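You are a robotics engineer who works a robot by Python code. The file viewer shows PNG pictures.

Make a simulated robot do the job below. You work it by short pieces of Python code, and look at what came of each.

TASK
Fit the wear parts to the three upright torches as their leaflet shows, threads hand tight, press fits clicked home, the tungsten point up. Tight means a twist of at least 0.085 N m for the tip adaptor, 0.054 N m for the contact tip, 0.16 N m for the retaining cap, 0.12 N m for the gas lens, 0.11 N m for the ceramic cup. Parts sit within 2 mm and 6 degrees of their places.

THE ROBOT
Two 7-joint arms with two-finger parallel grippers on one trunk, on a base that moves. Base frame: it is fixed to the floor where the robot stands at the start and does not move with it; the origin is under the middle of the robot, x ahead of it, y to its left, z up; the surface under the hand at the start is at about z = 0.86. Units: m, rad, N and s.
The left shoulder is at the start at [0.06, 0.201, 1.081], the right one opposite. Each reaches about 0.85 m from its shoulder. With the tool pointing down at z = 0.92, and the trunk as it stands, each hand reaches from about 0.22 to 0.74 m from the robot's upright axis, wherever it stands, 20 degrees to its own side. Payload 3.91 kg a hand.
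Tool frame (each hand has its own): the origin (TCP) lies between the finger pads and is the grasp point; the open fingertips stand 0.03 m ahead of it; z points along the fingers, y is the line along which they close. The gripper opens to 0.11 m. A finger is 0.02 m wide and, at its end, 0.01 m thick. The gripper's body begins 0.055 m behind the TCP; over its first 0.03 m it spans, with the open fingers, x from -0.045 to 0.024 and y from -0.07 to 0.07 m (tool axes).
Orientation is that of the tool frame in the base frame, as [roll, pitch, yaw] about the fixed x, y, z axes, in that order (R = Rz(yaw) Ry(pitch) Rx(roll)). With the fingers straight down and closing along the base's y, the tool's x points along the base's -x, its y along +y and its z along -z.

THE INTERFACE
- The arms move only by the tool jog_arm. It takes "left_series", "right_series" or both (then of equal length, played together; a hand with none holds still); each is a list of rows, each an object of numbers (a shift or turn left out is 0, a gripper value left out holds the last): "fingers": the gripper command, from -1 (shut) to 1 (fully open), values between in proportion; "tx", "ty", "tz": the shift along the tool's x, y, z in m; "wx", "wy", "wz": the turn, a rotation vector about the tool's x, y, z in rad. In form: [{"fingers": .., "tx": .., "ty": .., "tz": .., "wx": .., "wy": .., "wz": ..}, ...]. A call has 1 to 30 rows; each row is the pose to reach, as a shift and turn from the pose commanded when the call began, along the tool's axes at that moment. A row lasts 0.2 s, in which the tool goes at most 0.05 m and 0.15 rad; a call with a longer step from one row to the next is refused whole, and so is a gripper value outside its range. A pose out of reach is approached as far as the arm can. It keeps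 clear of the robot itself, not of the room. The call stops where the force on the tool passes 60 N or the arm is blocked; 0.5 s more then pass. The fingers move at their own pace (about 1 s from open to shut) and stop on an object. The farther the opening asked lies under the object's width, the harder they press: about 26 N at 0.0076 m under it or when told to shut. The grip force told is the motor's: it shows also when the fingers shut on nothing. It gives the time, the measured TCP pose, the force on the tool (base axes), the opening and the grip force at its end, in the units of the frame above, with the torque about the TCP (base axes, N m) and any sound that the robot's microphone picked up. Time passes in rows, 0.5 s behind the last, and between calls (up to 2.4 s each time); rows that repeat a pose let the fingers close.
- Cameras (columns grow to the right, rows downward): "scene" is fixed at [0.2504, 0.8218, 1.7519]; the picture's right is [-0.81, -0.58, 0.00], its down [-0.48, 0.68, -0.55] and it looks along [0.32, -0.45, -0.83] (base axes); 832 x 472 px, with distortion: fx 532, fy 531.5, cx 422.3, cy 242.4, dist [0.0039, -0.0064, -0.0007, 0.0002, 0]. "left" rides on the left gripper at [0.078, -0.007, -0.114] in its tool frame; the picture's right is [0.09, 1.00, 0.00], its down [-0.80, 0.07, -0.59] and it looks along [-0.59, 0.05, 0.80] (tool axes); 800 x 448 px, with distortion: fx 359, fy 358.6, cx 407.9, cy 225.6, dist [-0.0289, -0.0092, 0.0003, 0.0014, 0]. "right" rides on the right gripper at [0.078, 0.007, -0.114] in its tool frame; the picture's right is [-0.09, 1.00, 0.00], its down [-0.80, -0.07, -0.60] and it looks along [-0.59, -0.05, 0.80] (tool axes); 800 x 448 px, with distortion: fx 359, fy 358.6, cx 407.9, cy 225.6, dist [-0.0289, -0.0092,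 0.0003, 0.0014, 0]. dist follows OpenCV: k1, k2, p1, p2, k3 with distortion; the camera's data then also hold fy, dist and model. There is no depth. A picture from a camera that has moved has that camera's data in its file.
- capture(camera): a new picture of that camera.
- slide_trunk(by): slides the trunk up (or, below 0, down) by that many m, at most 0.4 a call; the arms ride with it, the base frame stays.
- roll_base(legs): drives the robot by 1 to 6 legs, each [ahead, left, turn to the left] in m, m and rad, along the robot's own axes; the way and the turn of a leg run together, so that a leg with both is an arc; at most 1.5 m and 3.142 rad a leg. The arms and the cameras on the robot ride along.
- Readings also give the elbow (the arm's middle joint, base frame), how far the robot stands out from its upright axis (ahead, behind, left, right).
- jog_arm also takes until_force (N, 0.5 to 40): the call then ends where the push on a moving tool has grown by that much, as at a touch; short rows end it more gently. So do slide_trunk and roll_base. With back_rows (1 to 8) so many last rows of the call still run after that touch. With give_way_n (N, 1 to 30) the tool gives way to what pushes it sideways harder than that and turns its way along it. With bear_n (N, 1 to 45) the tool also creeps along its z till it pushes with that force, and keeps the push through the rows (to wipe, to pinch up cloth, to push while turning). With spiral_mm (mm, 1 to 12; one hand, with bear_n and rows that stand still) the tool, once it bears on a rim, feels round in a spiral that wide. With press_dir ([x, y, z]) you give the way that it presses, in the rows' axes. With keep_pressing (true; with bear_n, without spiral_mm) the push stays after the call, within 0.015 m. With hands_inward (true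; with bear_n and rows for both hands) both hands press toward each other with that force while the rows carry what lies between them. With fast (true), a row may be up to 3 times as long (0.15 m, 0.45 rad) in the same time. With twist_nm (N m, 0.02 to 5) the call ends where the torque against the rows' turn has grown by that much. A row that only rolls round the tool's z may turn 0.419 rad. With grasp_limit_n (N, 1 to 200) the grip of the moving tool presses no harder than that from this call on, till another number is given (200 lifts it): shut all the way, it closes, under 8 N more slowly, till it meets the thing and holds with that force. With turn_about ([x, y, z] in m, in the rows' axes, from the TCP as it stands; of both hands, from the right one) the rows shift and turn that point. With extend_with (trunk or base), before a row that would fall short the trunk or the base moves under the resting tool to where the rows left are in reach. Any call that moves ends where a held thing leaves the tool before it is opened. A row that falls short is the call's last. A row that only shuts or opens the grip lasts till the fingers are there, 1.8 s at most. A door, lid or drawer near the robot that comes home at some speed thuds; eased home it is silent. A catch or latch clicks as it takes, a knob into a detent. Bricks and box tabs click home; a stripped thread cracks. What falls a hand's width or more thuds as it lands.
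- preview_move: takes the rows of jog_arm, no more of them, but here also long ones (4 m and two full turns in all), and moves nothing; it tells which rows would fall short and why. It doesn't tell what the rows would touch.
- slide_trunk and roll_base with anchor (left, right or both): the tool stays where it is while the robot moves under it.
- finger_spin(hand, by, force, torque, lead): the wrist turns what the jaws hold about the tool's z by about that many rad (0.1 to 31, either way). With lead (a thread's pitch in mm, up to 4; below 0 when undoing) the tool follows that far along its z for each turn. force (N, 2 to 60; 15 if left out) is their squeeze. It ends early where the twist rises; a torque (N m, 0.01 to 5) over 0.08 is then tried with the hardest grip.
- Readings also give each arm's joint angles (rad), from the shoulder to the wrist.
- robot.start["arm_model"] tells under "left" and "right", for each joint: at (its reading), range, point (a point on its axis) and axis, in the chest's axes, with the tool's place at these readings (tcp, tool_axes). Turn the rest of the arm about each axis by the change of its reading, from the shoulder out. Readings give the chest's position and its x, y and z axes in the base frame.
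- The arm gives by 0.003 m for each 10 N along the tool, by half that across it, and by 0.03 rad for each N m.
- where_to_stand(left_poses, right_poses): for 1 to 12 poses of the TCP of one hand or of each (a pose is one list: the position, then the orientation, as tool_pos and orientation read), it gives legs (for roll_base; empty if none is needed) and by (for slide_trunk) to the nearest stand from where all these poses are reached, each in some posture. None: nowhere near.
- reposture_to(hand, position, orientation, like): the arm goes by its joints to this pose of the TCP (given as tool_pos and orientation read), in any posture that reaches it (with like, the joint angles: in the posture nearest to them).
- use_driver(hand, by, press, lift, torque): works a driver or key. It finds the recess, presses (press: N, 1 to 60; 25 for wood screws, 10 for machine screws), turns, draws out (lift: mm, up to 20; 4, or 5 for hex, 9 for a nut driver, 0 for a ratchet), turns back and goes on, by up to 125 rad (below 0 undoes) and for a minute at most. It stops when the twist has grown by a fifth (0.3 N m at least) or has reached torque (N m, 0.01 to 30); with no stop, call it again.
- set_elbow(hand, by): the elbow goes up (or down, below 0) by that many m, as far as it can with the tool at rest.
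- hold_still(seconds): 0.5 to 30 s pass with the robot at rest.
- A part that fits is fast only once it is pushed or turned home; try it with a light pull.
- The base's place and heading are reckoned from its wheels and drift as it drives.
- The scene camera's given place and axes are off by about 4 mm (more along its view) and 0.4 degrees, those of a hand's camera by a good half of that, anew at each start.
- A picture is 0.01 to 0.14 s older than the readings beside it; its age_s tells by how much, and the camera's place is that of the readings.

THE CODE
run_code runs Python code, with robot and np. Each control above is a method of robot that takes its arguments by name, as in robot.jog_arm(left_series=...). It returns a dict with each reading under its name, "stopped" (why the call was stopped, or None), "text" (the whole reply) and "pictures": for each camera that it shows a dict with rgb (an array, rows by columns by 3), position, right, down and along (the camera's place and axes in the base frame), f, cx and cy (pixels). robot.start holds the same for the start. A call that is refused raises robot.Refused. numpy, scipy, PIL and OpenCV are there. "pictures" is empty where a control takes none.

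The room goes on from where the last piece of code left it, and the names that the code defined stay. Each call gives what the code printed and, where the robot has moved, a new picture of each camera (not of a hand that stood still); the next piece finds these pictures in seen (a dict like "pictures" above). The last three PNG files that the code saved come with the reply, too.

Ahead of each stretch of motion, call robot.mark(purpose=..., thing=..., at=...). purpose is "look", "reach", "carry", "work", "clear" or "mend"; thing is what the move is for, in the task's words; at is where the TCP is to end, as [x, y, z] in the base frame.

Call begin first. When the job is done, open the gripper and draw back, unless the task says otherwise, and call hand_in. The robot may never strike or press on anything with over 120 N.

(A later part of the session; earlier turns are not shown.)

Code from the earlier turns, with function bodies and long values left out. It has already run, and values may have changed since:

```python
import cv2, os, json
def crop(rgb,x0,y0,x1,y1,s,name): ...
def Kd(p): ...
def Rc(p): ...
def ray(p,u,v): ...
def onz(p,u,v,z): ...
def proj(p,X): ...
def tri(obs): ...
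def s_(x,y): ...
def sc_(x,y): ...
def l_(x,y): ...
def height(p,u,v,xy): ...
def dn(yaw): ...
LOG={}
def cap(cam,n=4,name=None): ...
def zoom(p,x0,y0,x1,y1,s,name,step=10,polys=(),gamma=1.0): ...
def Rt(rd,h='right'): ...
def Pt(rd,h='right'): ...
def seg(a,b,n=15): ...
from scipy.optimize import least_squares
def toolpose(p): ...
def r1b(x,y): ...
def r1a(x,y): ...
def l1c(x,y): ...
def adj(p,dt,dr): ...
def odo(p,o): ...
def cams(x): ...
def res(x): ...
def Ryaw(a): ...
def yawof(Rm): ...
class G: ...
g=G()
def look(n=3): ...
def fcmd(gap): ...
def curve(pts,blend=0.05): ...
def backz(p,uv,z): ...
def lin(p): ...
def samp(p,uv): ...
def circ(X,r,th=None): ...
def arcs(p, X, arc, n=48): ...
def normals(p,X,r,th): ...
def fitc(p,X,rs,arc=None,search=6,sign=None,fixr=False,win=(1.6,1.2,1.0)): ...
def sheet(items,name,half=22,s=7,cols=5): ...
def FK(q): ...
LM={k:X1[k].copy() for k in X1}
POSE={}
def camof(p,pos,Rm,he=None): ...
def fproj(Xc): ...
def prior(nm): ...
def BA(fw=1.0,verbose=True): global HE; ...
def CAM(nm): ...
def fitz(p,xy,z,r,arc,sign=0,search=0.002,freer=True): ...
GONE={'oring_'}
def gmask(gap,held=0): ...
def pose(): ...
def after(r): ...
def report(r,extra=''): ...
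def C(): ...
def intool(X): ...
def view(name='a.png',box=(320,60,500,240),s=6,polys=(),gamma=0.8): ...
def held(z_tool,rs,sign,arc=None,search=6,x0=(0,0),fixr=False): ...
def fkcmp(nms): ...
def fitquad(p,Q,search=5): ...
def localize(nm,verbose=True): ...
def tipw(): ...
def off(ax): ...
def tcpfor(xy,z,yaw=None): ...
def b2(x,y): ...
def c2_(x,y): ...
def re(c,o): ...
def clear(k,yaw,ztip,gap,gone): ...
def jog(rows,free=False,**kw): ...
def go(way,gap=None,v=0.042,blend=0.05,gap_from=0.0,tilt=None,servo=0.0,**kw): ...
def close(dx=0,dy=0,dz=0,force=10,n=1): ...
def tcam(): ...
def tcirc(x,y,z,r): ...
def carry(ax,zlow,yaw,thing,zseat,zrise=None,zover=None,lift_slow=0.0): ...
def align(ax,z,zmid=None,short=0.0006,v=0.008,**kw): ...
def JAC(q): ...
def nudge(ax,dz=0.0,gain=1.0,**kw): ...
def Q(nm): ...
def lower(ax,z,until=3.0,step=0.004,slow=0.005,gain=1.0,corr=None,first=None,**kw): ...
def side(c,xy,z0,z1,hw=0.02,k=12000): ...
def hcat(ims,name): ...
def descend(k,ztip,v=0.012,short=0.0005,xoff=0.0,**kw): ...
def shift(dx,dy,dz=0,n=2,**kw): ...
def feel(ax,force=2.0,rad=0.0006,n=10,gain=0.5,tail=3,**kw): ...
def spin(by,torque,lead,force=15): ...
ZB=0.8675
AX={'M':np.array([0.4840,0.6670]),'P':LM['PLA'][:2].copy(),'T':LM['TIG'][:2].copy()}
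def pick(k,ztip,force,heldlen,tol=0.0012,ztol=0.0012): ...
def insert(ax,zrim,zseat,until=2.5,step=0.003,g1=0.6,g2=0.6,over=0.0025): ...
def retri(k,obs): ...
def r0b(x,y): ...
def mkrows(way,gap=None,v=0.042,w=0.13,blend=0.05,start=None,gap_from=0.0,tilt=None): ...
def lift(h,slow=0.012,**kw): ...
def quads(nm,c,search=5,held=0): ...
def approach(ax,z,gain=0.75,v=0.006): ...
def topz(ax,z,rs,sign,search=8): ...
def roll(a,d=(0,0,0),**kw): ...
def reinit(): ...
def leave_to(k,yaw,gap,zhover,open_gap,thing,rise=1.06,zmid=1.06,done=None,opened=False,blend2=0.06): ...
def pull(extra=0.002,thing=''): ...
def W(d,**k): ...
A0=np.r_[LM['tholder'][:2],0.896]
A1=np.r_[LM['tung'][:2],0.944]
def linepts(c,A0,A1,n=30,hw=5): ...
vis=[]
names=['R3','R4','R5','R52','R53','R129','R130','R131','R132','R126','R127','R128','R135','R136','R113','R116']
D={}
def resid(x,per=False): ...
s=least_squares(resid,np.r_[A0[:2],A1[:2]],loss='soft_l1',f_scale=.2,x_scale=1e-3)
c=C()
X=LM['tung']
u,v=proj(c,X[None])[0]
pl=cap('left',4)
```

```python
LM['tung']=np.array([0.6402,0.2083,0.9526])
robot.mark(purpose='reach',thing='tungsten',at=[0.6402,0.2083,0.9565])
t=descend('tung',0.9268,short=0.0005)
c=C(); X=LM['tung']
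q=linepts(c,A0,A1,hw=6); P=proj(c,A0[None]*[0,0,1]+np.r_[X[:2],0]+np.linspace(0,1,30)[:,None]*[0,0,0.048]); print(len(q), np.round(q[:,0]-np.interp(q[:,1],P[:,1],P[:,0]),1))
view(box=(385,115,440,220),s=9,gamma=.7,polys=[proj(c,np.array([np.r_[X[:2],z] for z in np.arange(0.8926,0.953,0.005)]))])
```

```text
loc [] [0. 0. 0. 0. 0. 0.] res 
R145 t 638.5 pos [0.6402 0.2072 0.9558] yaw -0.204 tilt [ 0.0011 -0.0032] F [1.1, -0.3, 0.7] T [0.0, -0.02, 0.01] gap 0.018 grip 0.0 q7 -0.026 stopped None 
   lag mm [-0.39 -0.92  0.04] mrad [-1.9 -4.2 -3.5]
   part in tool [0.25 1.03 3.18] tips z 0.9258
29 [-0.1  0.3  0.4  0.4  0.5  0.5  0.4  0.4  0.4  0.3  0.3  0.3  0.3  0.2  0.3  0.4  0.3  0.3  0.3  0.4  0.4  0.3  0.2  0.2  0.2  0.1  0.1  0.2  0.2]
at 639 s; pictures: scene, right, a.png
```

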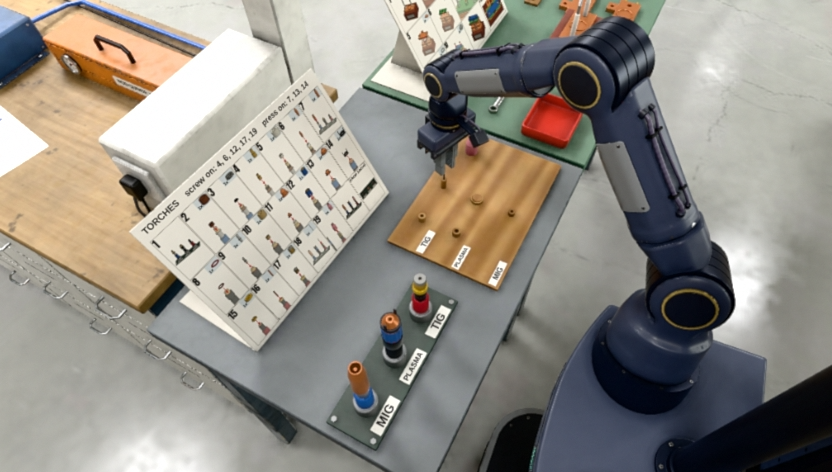

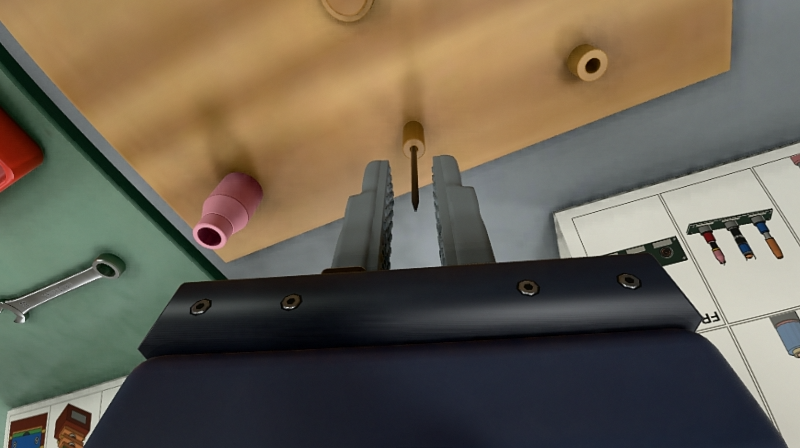

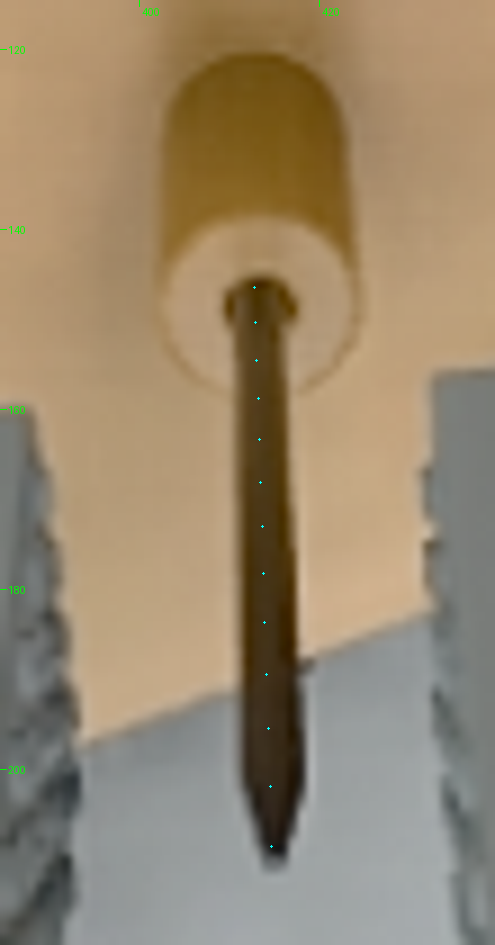

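```python
GONE.add('tung'); g.held=0.058
close(0,0.001,0,force=12)
g.zt=pose()[0][2]-LM['tung'][2]; g.zb=pose()[0][2]-ZB; print(g.zt,g.zb,intool(LM['tung']))
view(box=(385,115,440,220),s=9,gamma=.7)
```

```text
loc [] [0. 0. 0. 0. 0. 0.] res 
R146 t 640.6 pos [0.6405 0.209  0.9555] yaw -0.202 tilt [ 0.0017 -0.0003] F [-0.9, 0.7, 1.3] T [-0.02, 0.04, 0.02] gap 0.0018 grip 13.5 q7 -0.024 stopped None 
   > right_mean force: [-0.17, 0.27, 0.63]
   lag mm [-0.24  0.04 -0.27] mrad [-1.3 -1.3 -2.3]
0.0028796621492285235 0.08797966214922848 [ 0.00015731 -0.00079     0.00287831]
at 641 s; pictures: scene, right, a.png
```

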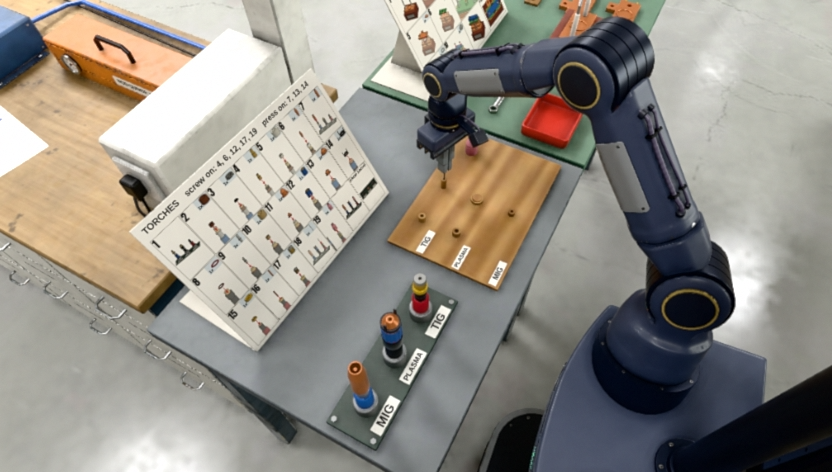

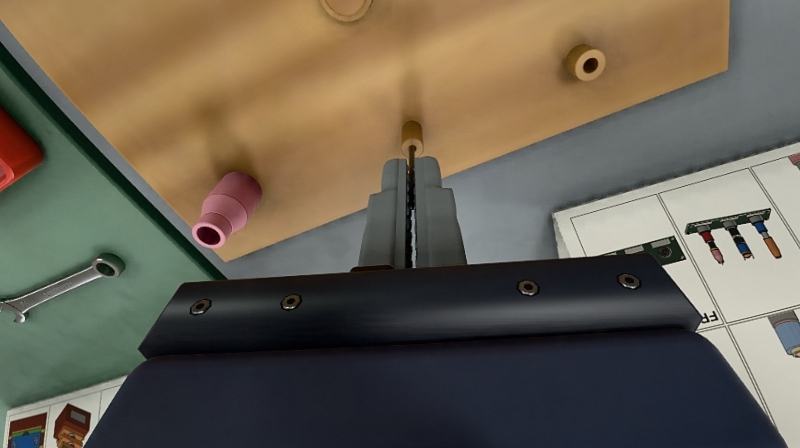

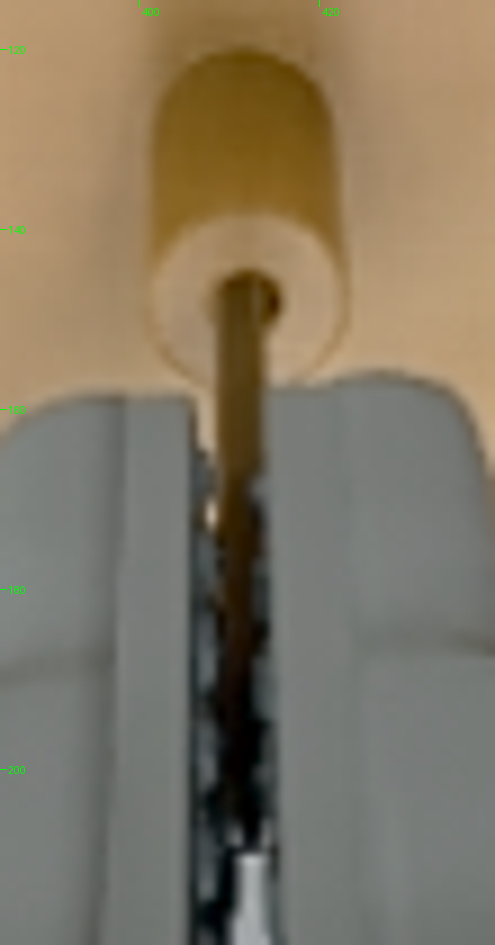

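```python
g.tip=np.array([0.0002,0.0,0.088])
robot.mark(purpose='carry',thing='tungsten',at=[0.508,0.4785,1.036])
lift(0.030,slow=0.018)
view(name='b.png',box=(385,100,440,180),s=11,gamma=0.7,polys=[proj(C(),circ(tipw(),0.0016))])
g.cp=g.cp+0.6*(pose()[0]-g.cp)
carry('T',1.008,0.0,'tungsten',0.948,zrise=1.07,zover=1.125)
view(box=(385,95,440,175),s=11,gamma=0.7,polys=[proj(C(),circ(tipw(),0.0016)),proj(C(),circ(np.r_[AX['T'],0.9963],0.0031))])
pl=cap('left',4); zoom(pl,0,140,60,210,13,'c.png',10,gamma=0.65)
```

```text
loc [] [0. 0. 0. 0. 0. 0.] res 
R147 t 642.3 pos [0.6402 0.2086 0.9858] yaw -0.202 tilt [0.0019 0.0002] F [-0.2, -0.2, -0.1] T [0.02, 0.02, -0.01] gap 0.0018 grip 13.7 q7 -0.021 stopped None 
   lag mm [-0.55 -0.45  0.04] mrad [-1.1 -0.8 -2.3]
   loc ['pink', 'lT0', 'bP0', 'bT0'] [-0.2 -0.7 -0.1 -1.2  0.5 -1.3] res 1.5
R148 t 645.0 pos [0.5089 0.4802 1.0959] yaw -0.005 tilt [ 0.0019 -0.0004] F [-0.3, -0.1, 0.1] T [0.01, 0.02, 0.0] gap 0.0018 grip 13.6 q7 0.579 stopped None 
   lag mm [ 0.72  1.77 -0.1 ] mrad [-1.1 -1.4 -5.3]
   err mm [ 0.72  1.77 -0.1 ] rows 11
   lower end z 1.0079 off mm [0.75 1.94]
at 645 s; pictures: scene, right, b.png, a.png, c.png
```

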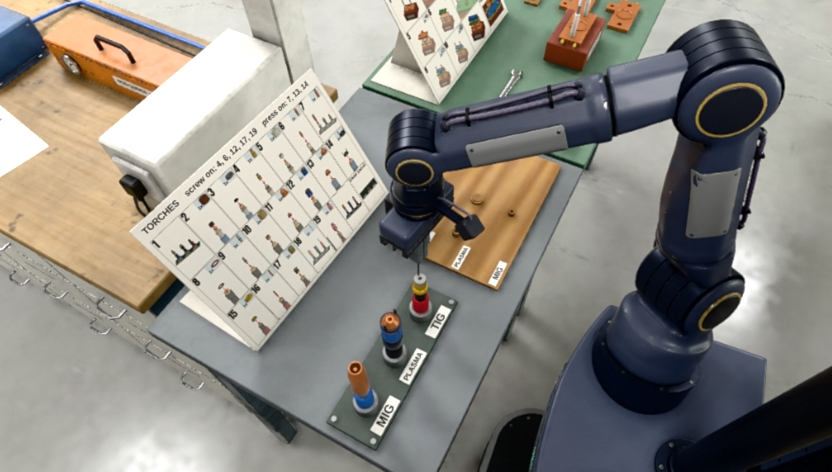

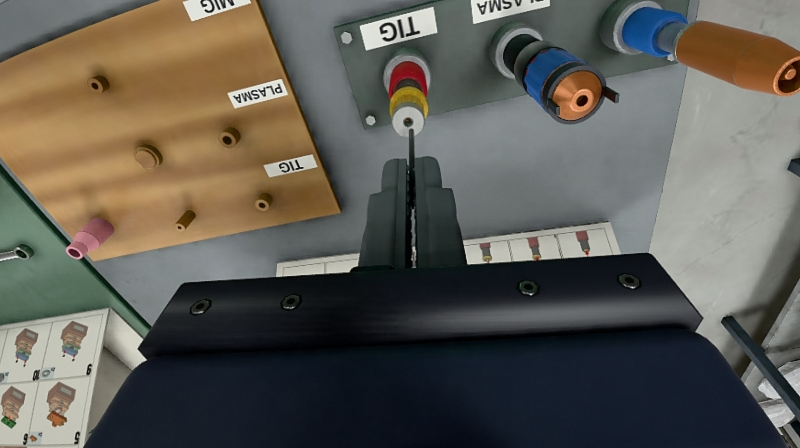

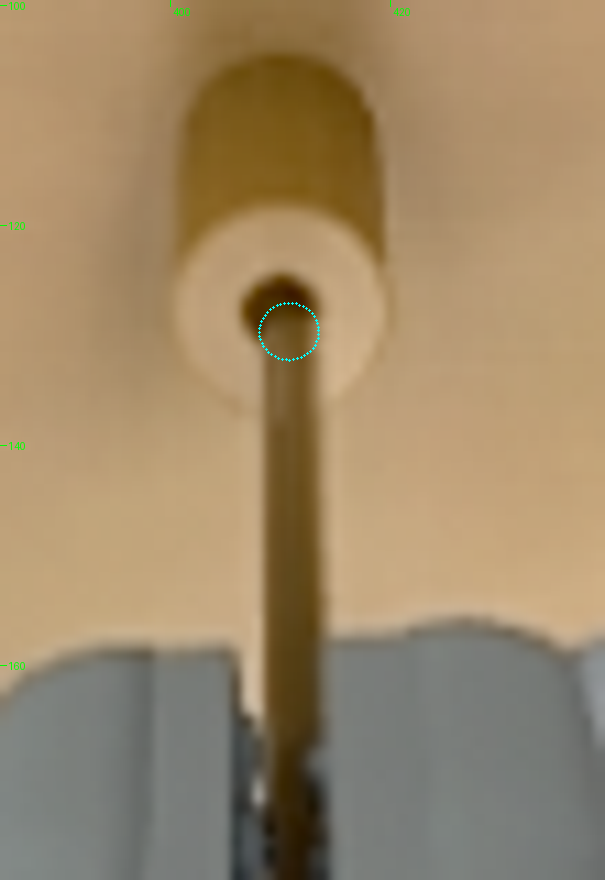

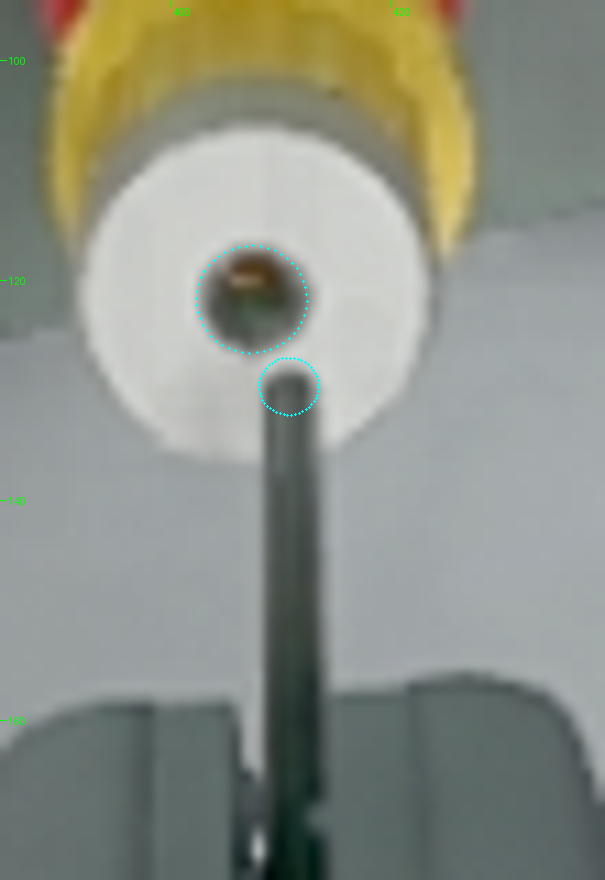

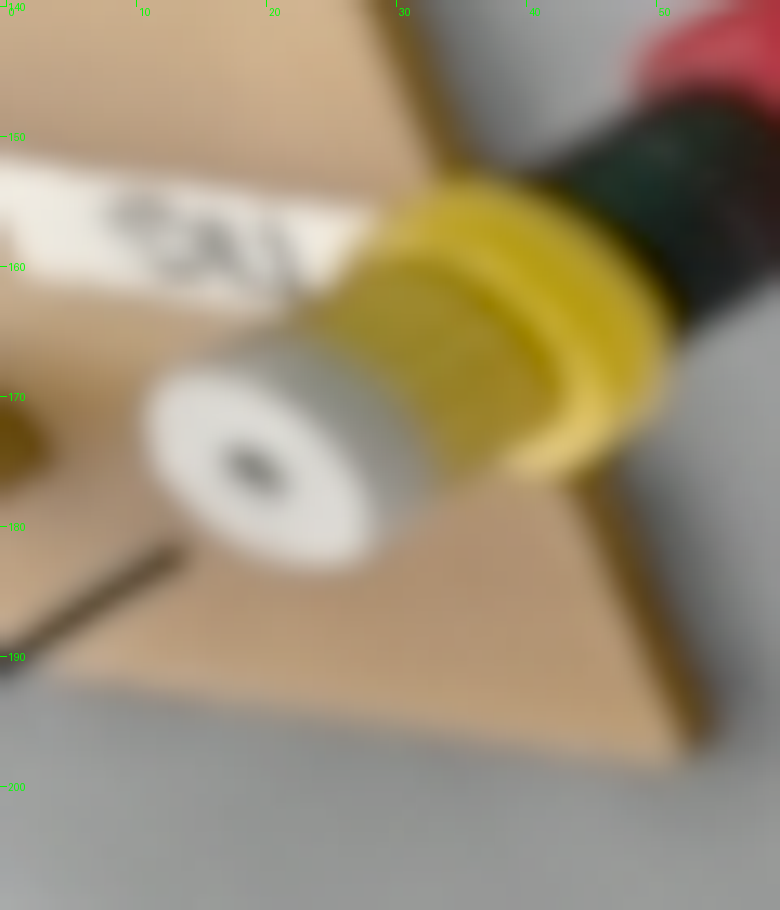

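```python
g.tip=np.array([-0.0003,0.00005,0.088])
approach('T',1.0000,gain=0.65)
view(box=(385,100,440,160),s=14,gamma=0.7,polys=[proj(C(),circ(tipw(),0.0014)),proj(C(),circ(np.r_[AX['T'],0.9963],0.0031))])
pl=cap('left',4); zoom(pl,0,150,45,200,16,'c.png',10,gamma=0.65)
```

```text
loc ['pink', 'lT0', 'bP0', 'bT0'] [-0.5  0.3  0.  -1.2  0.2  1.2] res 1.7
R149 t 646.0 pos [0.5083 0.4783 1.0877] yaw -0.006 tilt [0.0023 0.0005] F [-0.2, -0.3, -0.2] T [-0.04, -0.02, 0.02] gap 0.0018 grip 13.8 q7 0.578 stopped None 
   lag mm [ 0.76  0.88 -0.43] mrad [-0.7 -0.4 -5.9]
   lower end z 0.9997 off mm [0.5 0.1]
at 646 s; pictures: scene, right, a.png, c.png
```

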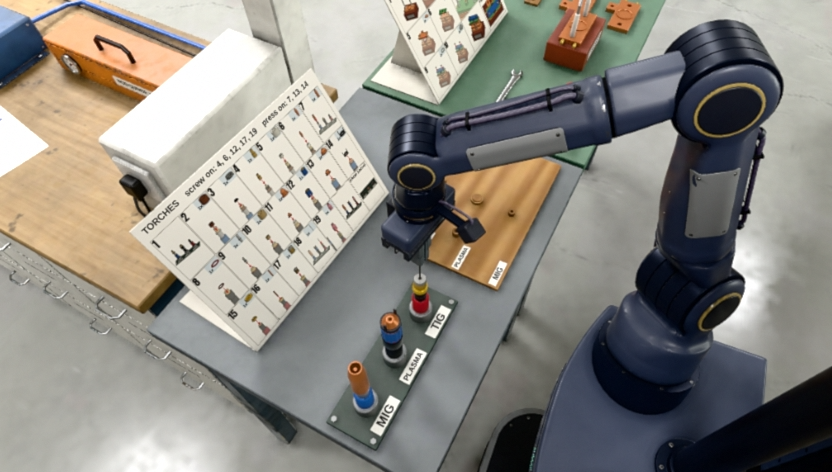

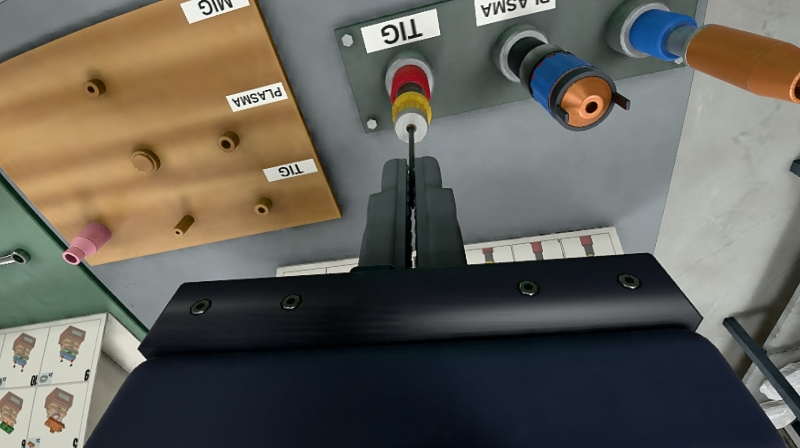

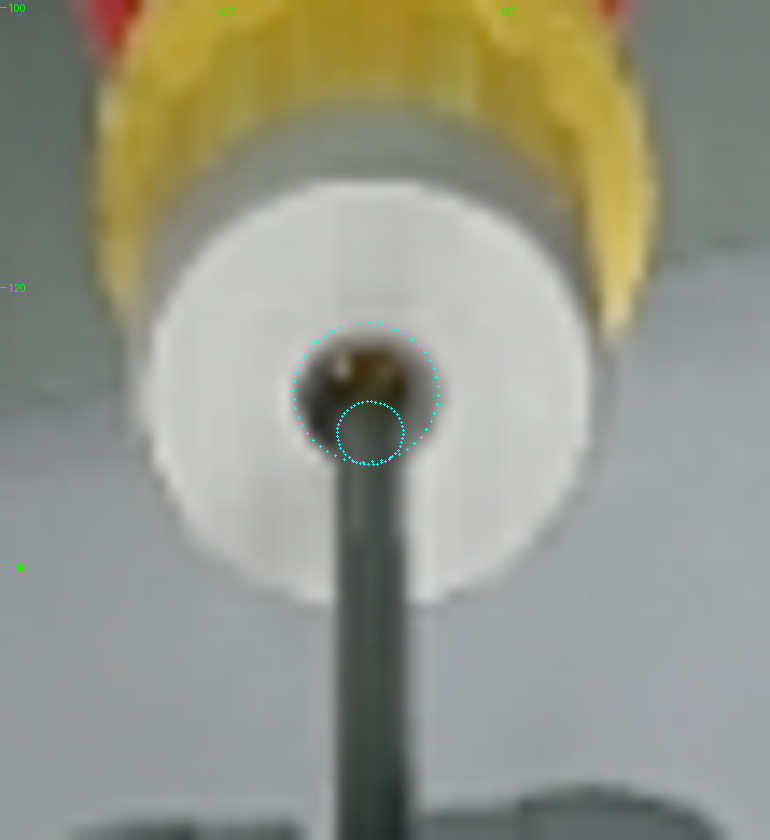

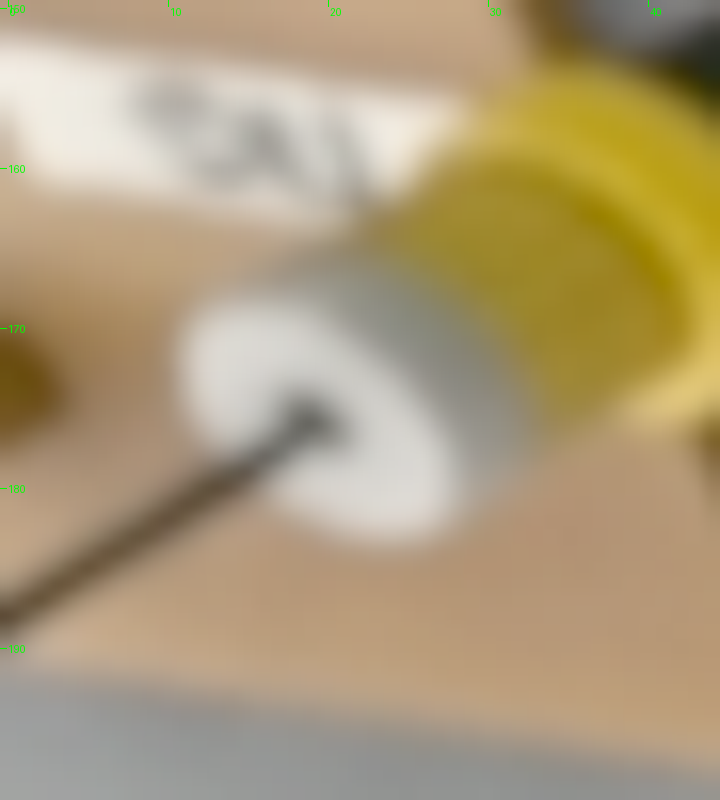

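```python
lower('T',0.9400,until=3.0,step=0.003,slow=0.011,gain=0.7)
view(box=(375,110,450,220),s=8,gamma=0.7,polys=[proj(C(),circ(np.r_[AX['T'],0.9963],0.0031))])
```

```text
loc ['pink', 'lT0', 'bP0', 'bT0'] [ 0.2  0.1  0.2 -1.4 -1.1  0.8] res 2.0
R150 t 650.0 pos [0.5081 0.4781 1.0419] yaw -0.006 tilt [ 0.0015 -0.0003] F [0.6, 0.5, 0.0] T [0.04, 0.02, 0.0] gap 0.0018 grip 13.6 q7 0.565 stopped stopped in row 18 (right hand): the force on the tool changed by as much as was asked; the commanded pose now lies on the row's line, as far along as the tool got 
   > stopped in row 18 (right hand): the force on the tool changed by as much as was asked; the commanded pose now lies on the row's line, as far along as the tool got
   lag mm [0.95 0.76 0.  ] mrad [-1.5 -1.3 -5.7]
   corr [-0.35 -0.07] got [ -0.08  -0.26 -45.76]
   lower end z 0.9539 off mm [ 0.42 -0.16]
at 650 s; pictures: scene, right, a.png
```

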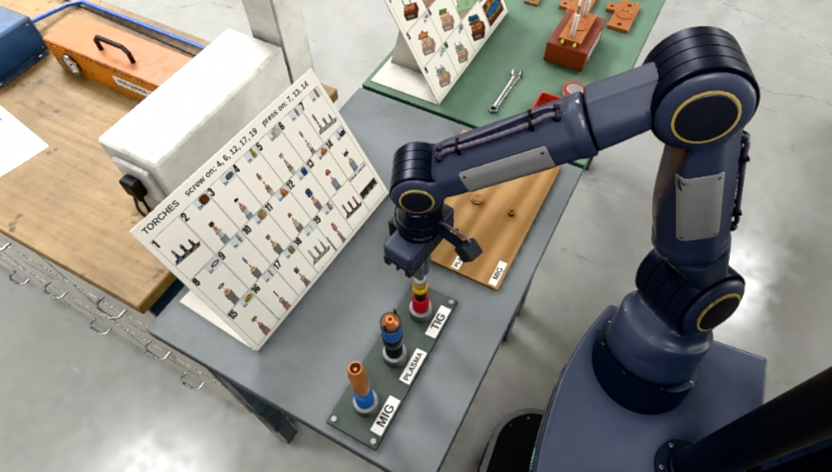

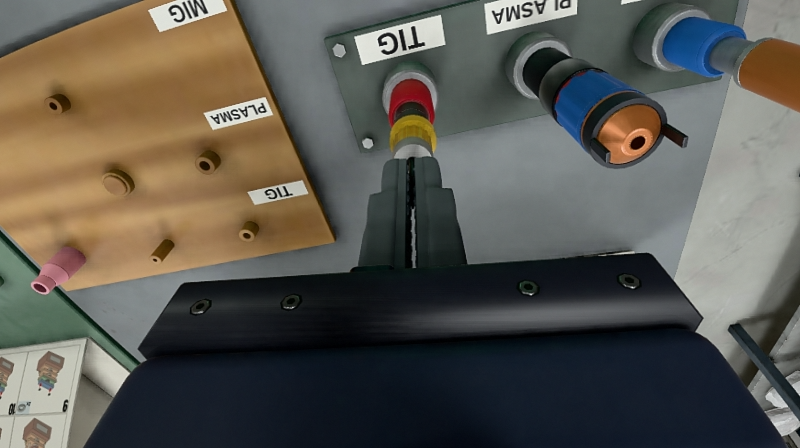

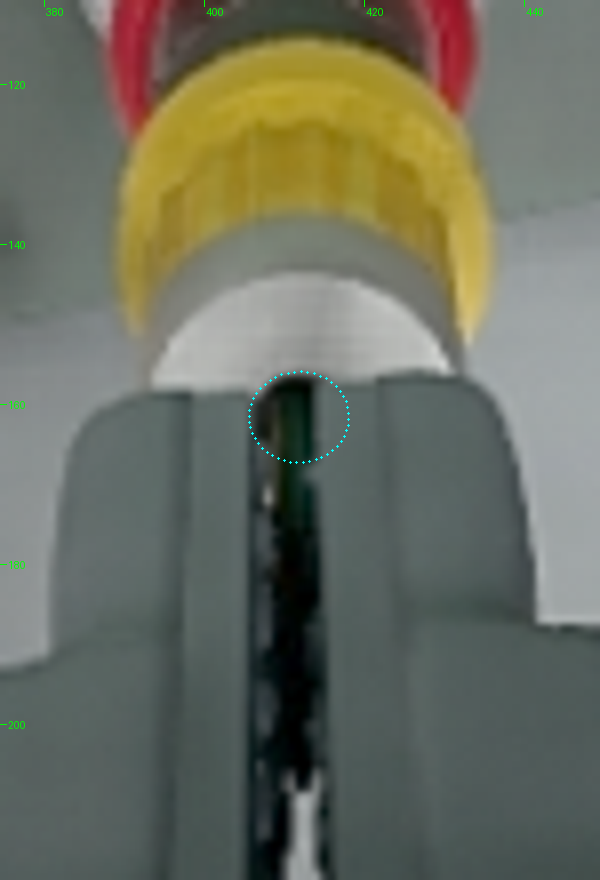

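```python
r=feel('T',2.5,0.0002,n=5,gain=.5,tail=8)
view(box=(375,110,450,220),s=8,gamma=0.7,polys=[proj(C(),circ(np.r_[AX['T'],0.9963],0.0031))])
```

```text
loc ['pink', 'lT0', 'bP0', 'bT0'] [-0.2 -0.1  0.3 -1.8 -0.5 -1. ] res 1.7
R151 t 652.8 pos [0.508  0.4781 1.0369] yaw -0.005 tilt [ 0.0036 -0.001 ] F [1.0, 0.7, 1.9] T [0.0, 0.01, -0.03] gap 0.0024 grip 13.6 q7 0.562 stopped None 
   > right_mean force: [0.21, 0.82, 1.64]
   lag mm [1.08 0.63 0.  ] mrad [ 0.6 -2.  -5.4]
   got [-0.01  0.13 -5.04]
   lower end z 0.9489 off mm [ 0.41 -0.03]
at 653 s; pictures: scene, right, a.png
```

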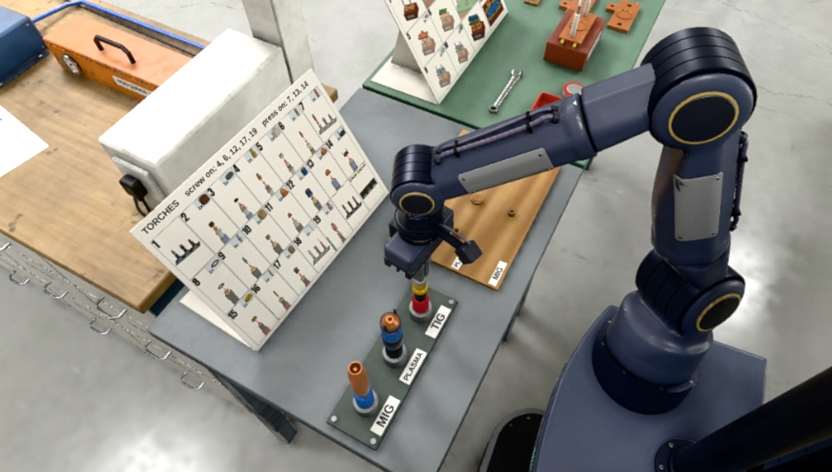

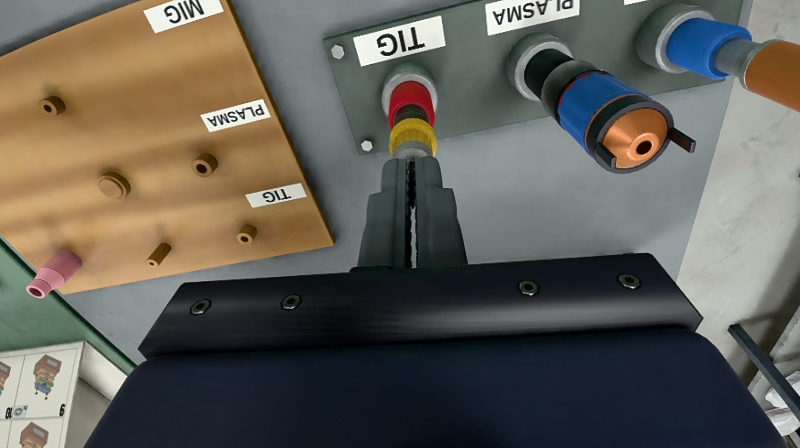

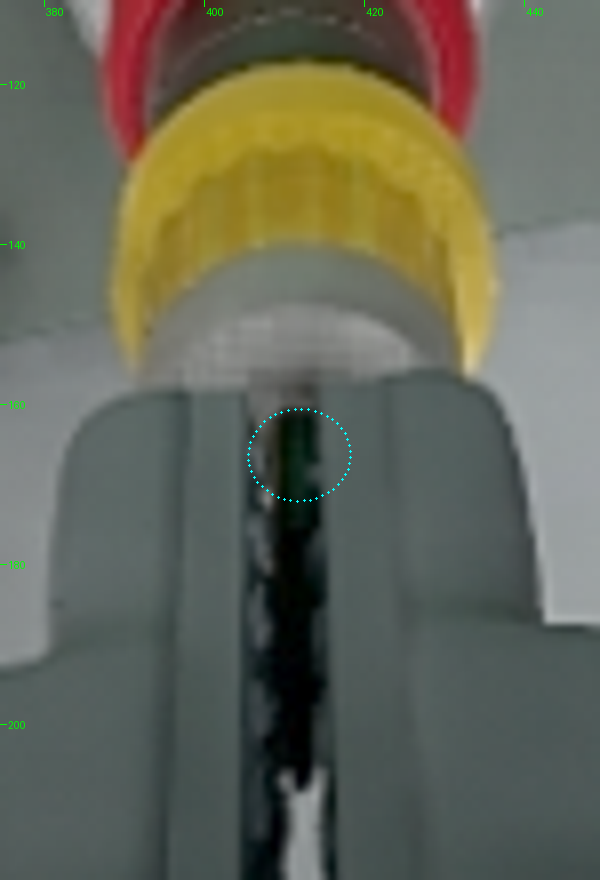

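```python
zoom(LOG['R144'],725,120,800,200,12,'a.png',20,gamma=0.9)
zoom(LOG['R145'],680,195,790,275,10,'b.png',20,gamma=0.9)
zoom(LOG['R100'],670,190,780,310,9,'c.png',20,gamma=0.9)
```

```text
at 653 s; pictures: a.png, b.png, c.png
```

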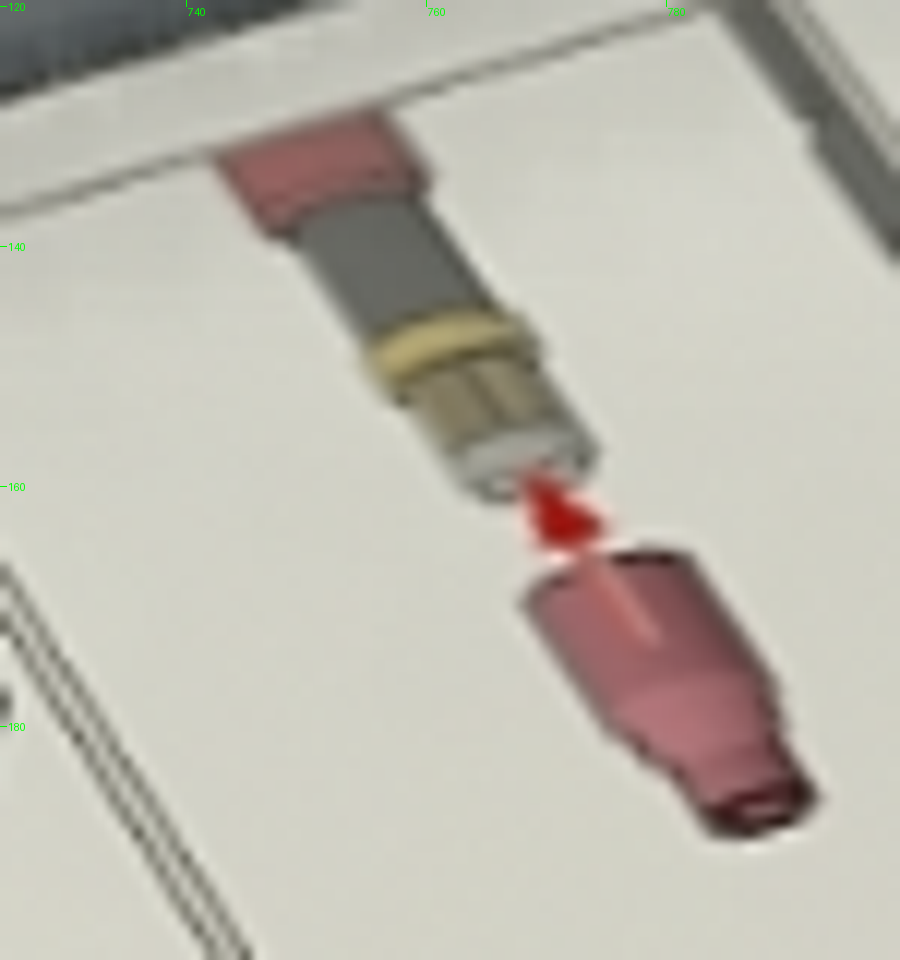

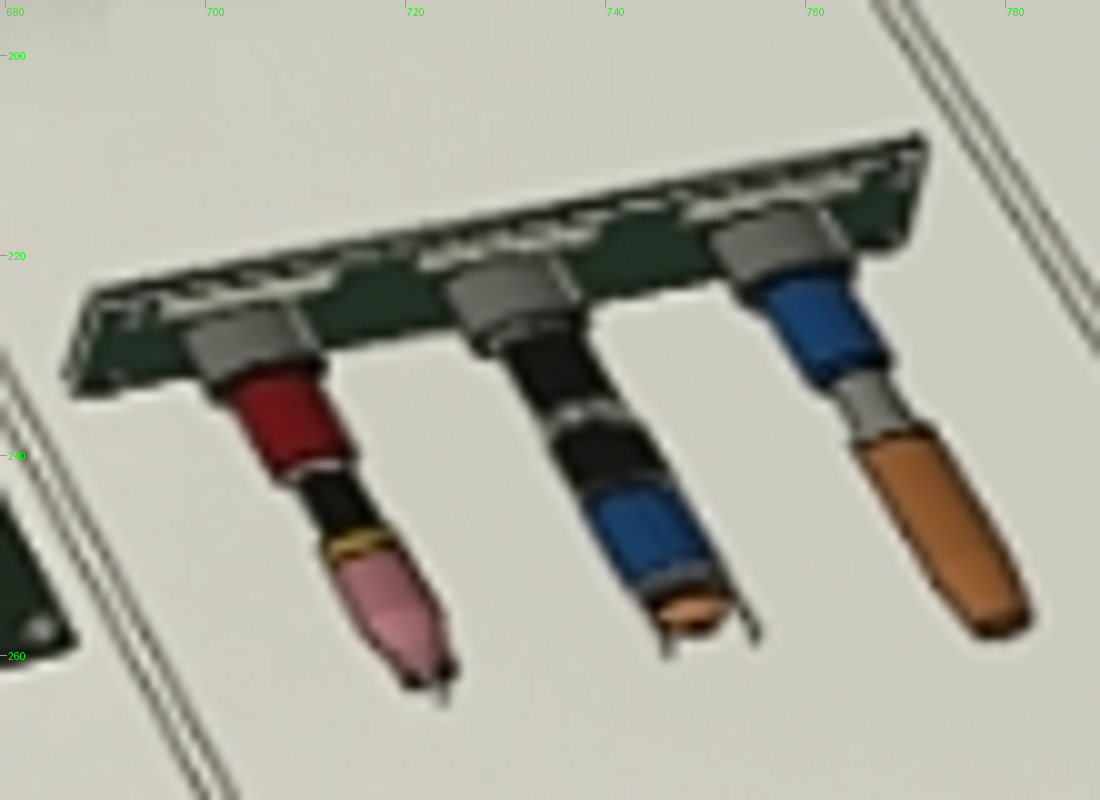

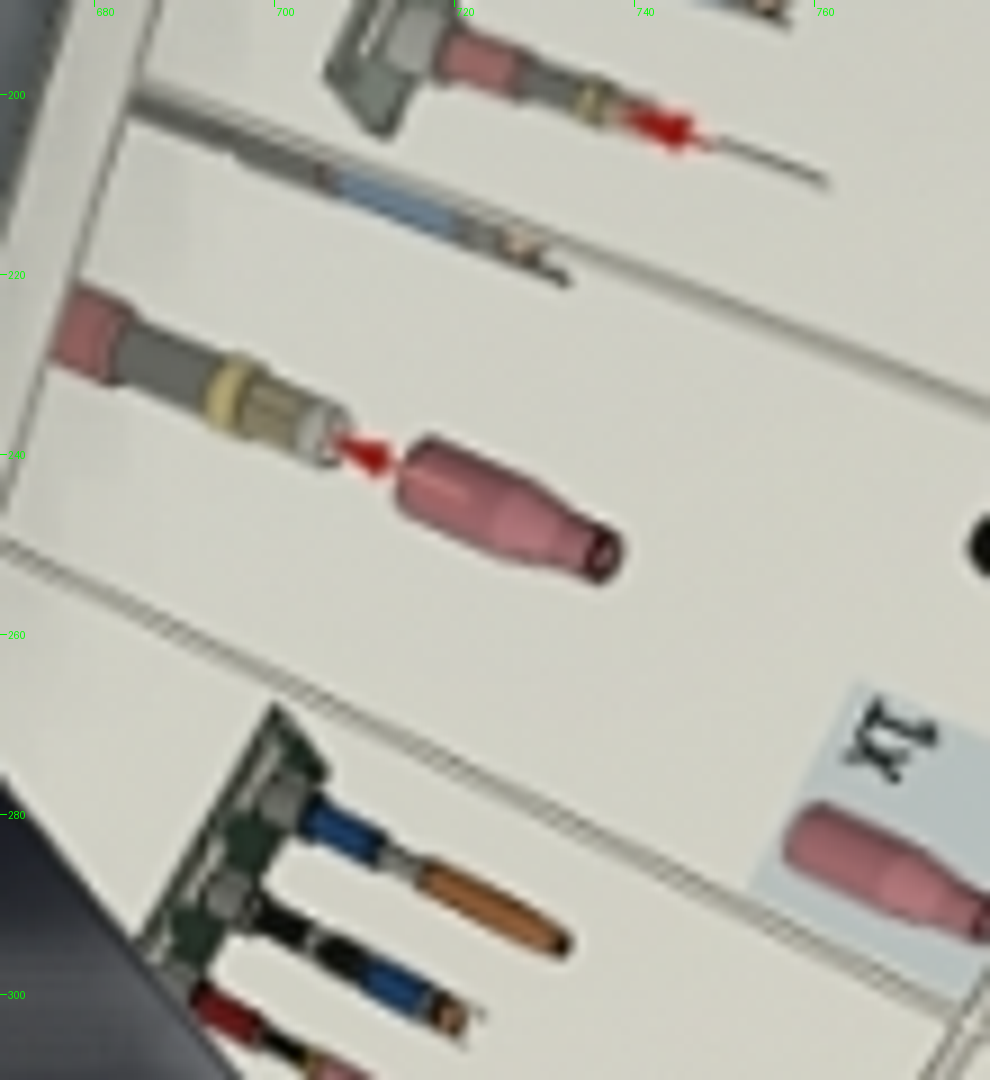

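```python
print(clear('pink',0.2,0.874,0.044,GONE))
leave_to('pink',0.2,0.044,0.960,0.016,'ceramic cup',rise=1.11,zmid=1.06,done='tungsten')
c=C(); X=LM['pink']; u,v=proj(c,X[None])[0]; print(u,v, intool(X))
f=fitc(c,X,[0.0061,0.0092],sign=[1,-1],search=4); print(f['X'],f['r'],f['rms'])
fb=fitc(c,np.r_[X[:2],ZB],[0.014],arc=(-65,65),search=2,sign=0); print(fb['X'],fb['r'],fb['rms'])
view(box=(int(u-40),int(v-75),int(u+40),int(v+25)),s=10,gamma=.7,polys=[proj(c,circ(np.r_[X[:2],ZB],0.014))])
pl=cap('left',4); zoom(pl,0,150,60,210,13,'c.png',10,gamma=0.65)
```

```text
(np.float64(0.0661717905053192), 'tholder')
   loc [] [0. 0. 0. 0. 0. 0.] res 
R152 t 657.8 pos [0.6456 0.0872 0.9598] yaw 0.197 tilt [ 0.0038 -0.0025] F [0.3, -0.4, 1.0] T [0.01, 0.03, -0.02] gap 0.0445 grip 0.0 q7 -0.665 stopped None 
   lag mm [-0.4  -2.01 -0.22] mrad [ 0.8 -3.5 -3.1]
   err mm [-0.4  -2.01 -0.22] rows 15
415.12400049978453 166.27784946968308 [-0.00065454  0.00175902  0.04187958]
[0.64633643 0.08854567 0.9179056 ] [0.00648715 0.00864981] 0.13294203949607306
[0.64660734 0.08853904 0.8675    ] [0.01327526] 0.037064231975492856
at 658 s; pictures: scene, right, a.png, c.png
```

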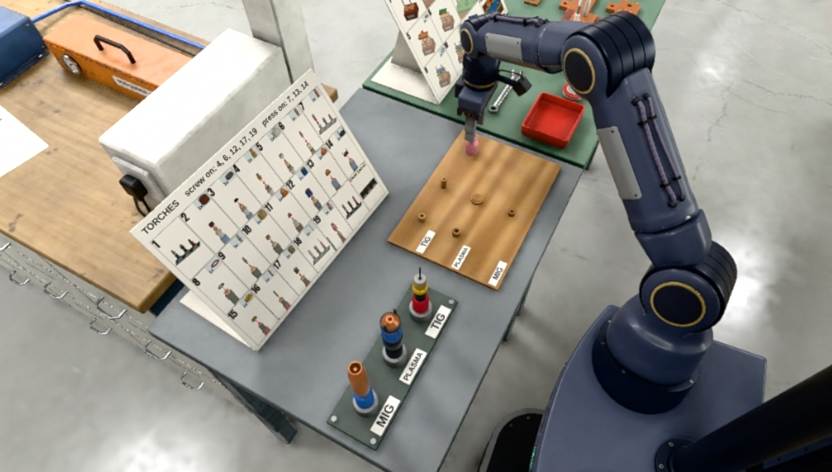

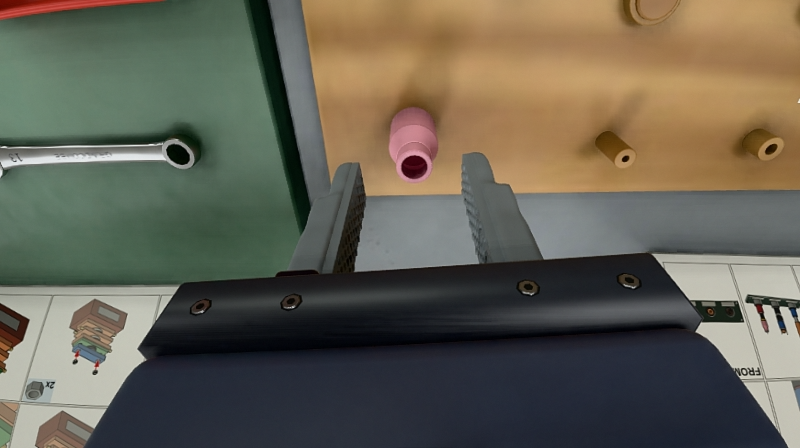

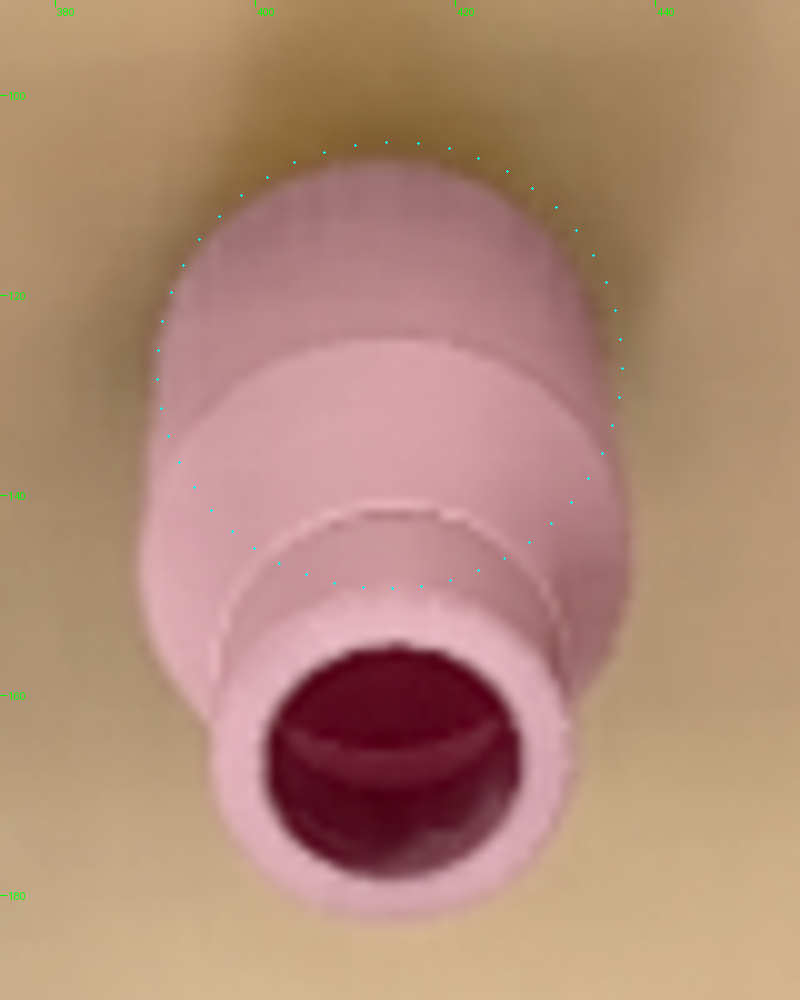

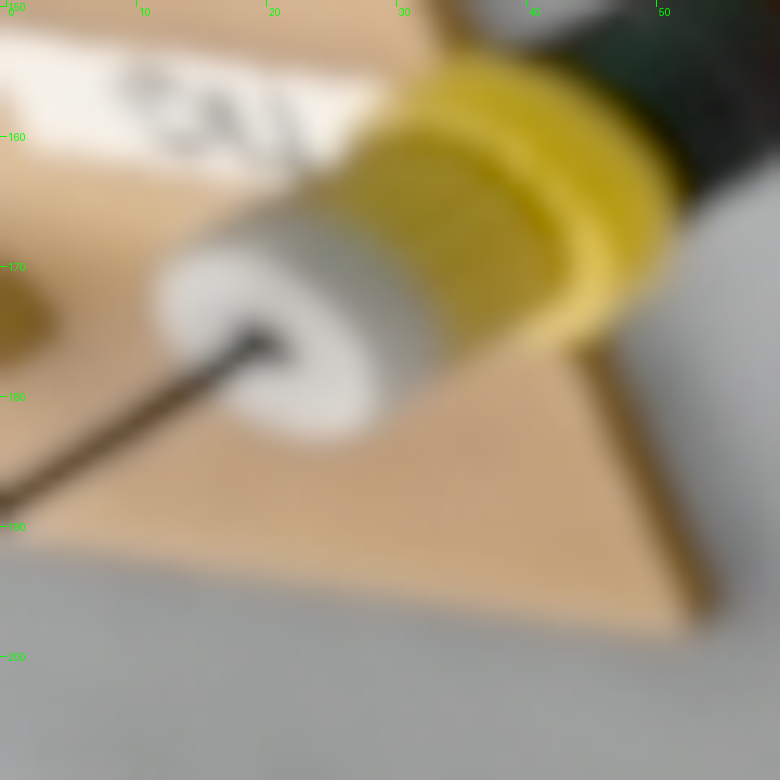

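```python
LM['pink']=np.array([0.6465,0.0885,0.9176])
robot.mark(purpose='reach',thing='ceramic cup',at=[0.6465,0.0885,0.9055])
t=descend('pink',0.8755,short=0.0008)
c=C(); fb=fitc(c,np.r_[LM['pink'][:2],ZB],[0.0133],arc=(-65,65),search=3,sign=0,fixr=True); t=intool(fb['X']); print(t,fb['rms'])
GONE.add('pink'); g.held=0.008
if np.hypot(t[0],t[1])>0.0011: close(t[0]*.75,t[1]*.75,0,force=13)
else: close(force=13)
g.zt=pose()[0][2]-LM['pink'][2]; g.zb=pose()[0][2]-ZB; print(g.zt,g.zb)
f=held(g.zt,[0.0065],1,search=6)
f2=held(g.zb,[0.0133],0,arc=(-55,55),search=3,fixr=True)
view(box=(370,130,455,255),s=8,gamma=0.7)
```

```text
loc [] [0. 0. 0. 0. 0. 0.] res 
R153 t 660.1 pos [0.6451 0.0873 0.9044] yaw 0.197 tilt [ 0.0034 -0.0004] F [0.6, -0.3, 0.0] T [0.0, -0.02, 0.0] gap 0.0445 grip 0.1 q7 -0.679 stopped None 
   lag mm [-1.29 -2.23 -1.27] mrad [ 0.4 -1.3 -3.1]
   part in tool [ -1.61   0.91 -13.18] tips z 0.8744
[-0.00134684  0.00044528  0.03692245] 0.058964694329304526
   loc [] [0. 0. 0. 0. 0. 0.] res 
R154 t 661.8 pos [0.6473 0.0891 0.9044] yaw 0.197 tilt [0.0047 0.0031] F [-0.2, 0.1, 0.0] T [0.02, -0.01, -0.03] gap 0.0262 grip 12.8 q7 -0.675 stopped None 
   > right_mean force: [-0.6, -0.25, 0.67]
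   lag mm [ 0.18 -0.62 -1.07] mrad [ 1.7  2.1 -3.1]
-0.01316583357373613 0.03693416642626379
   held [ -0.54   0.17 -13.17] r [6.54] rms 0.08 48
   held [-0.65 -0.06 36.93] r [13.3] rms 0.05 18
at 662 s; pictures: scene, right, a.png
```

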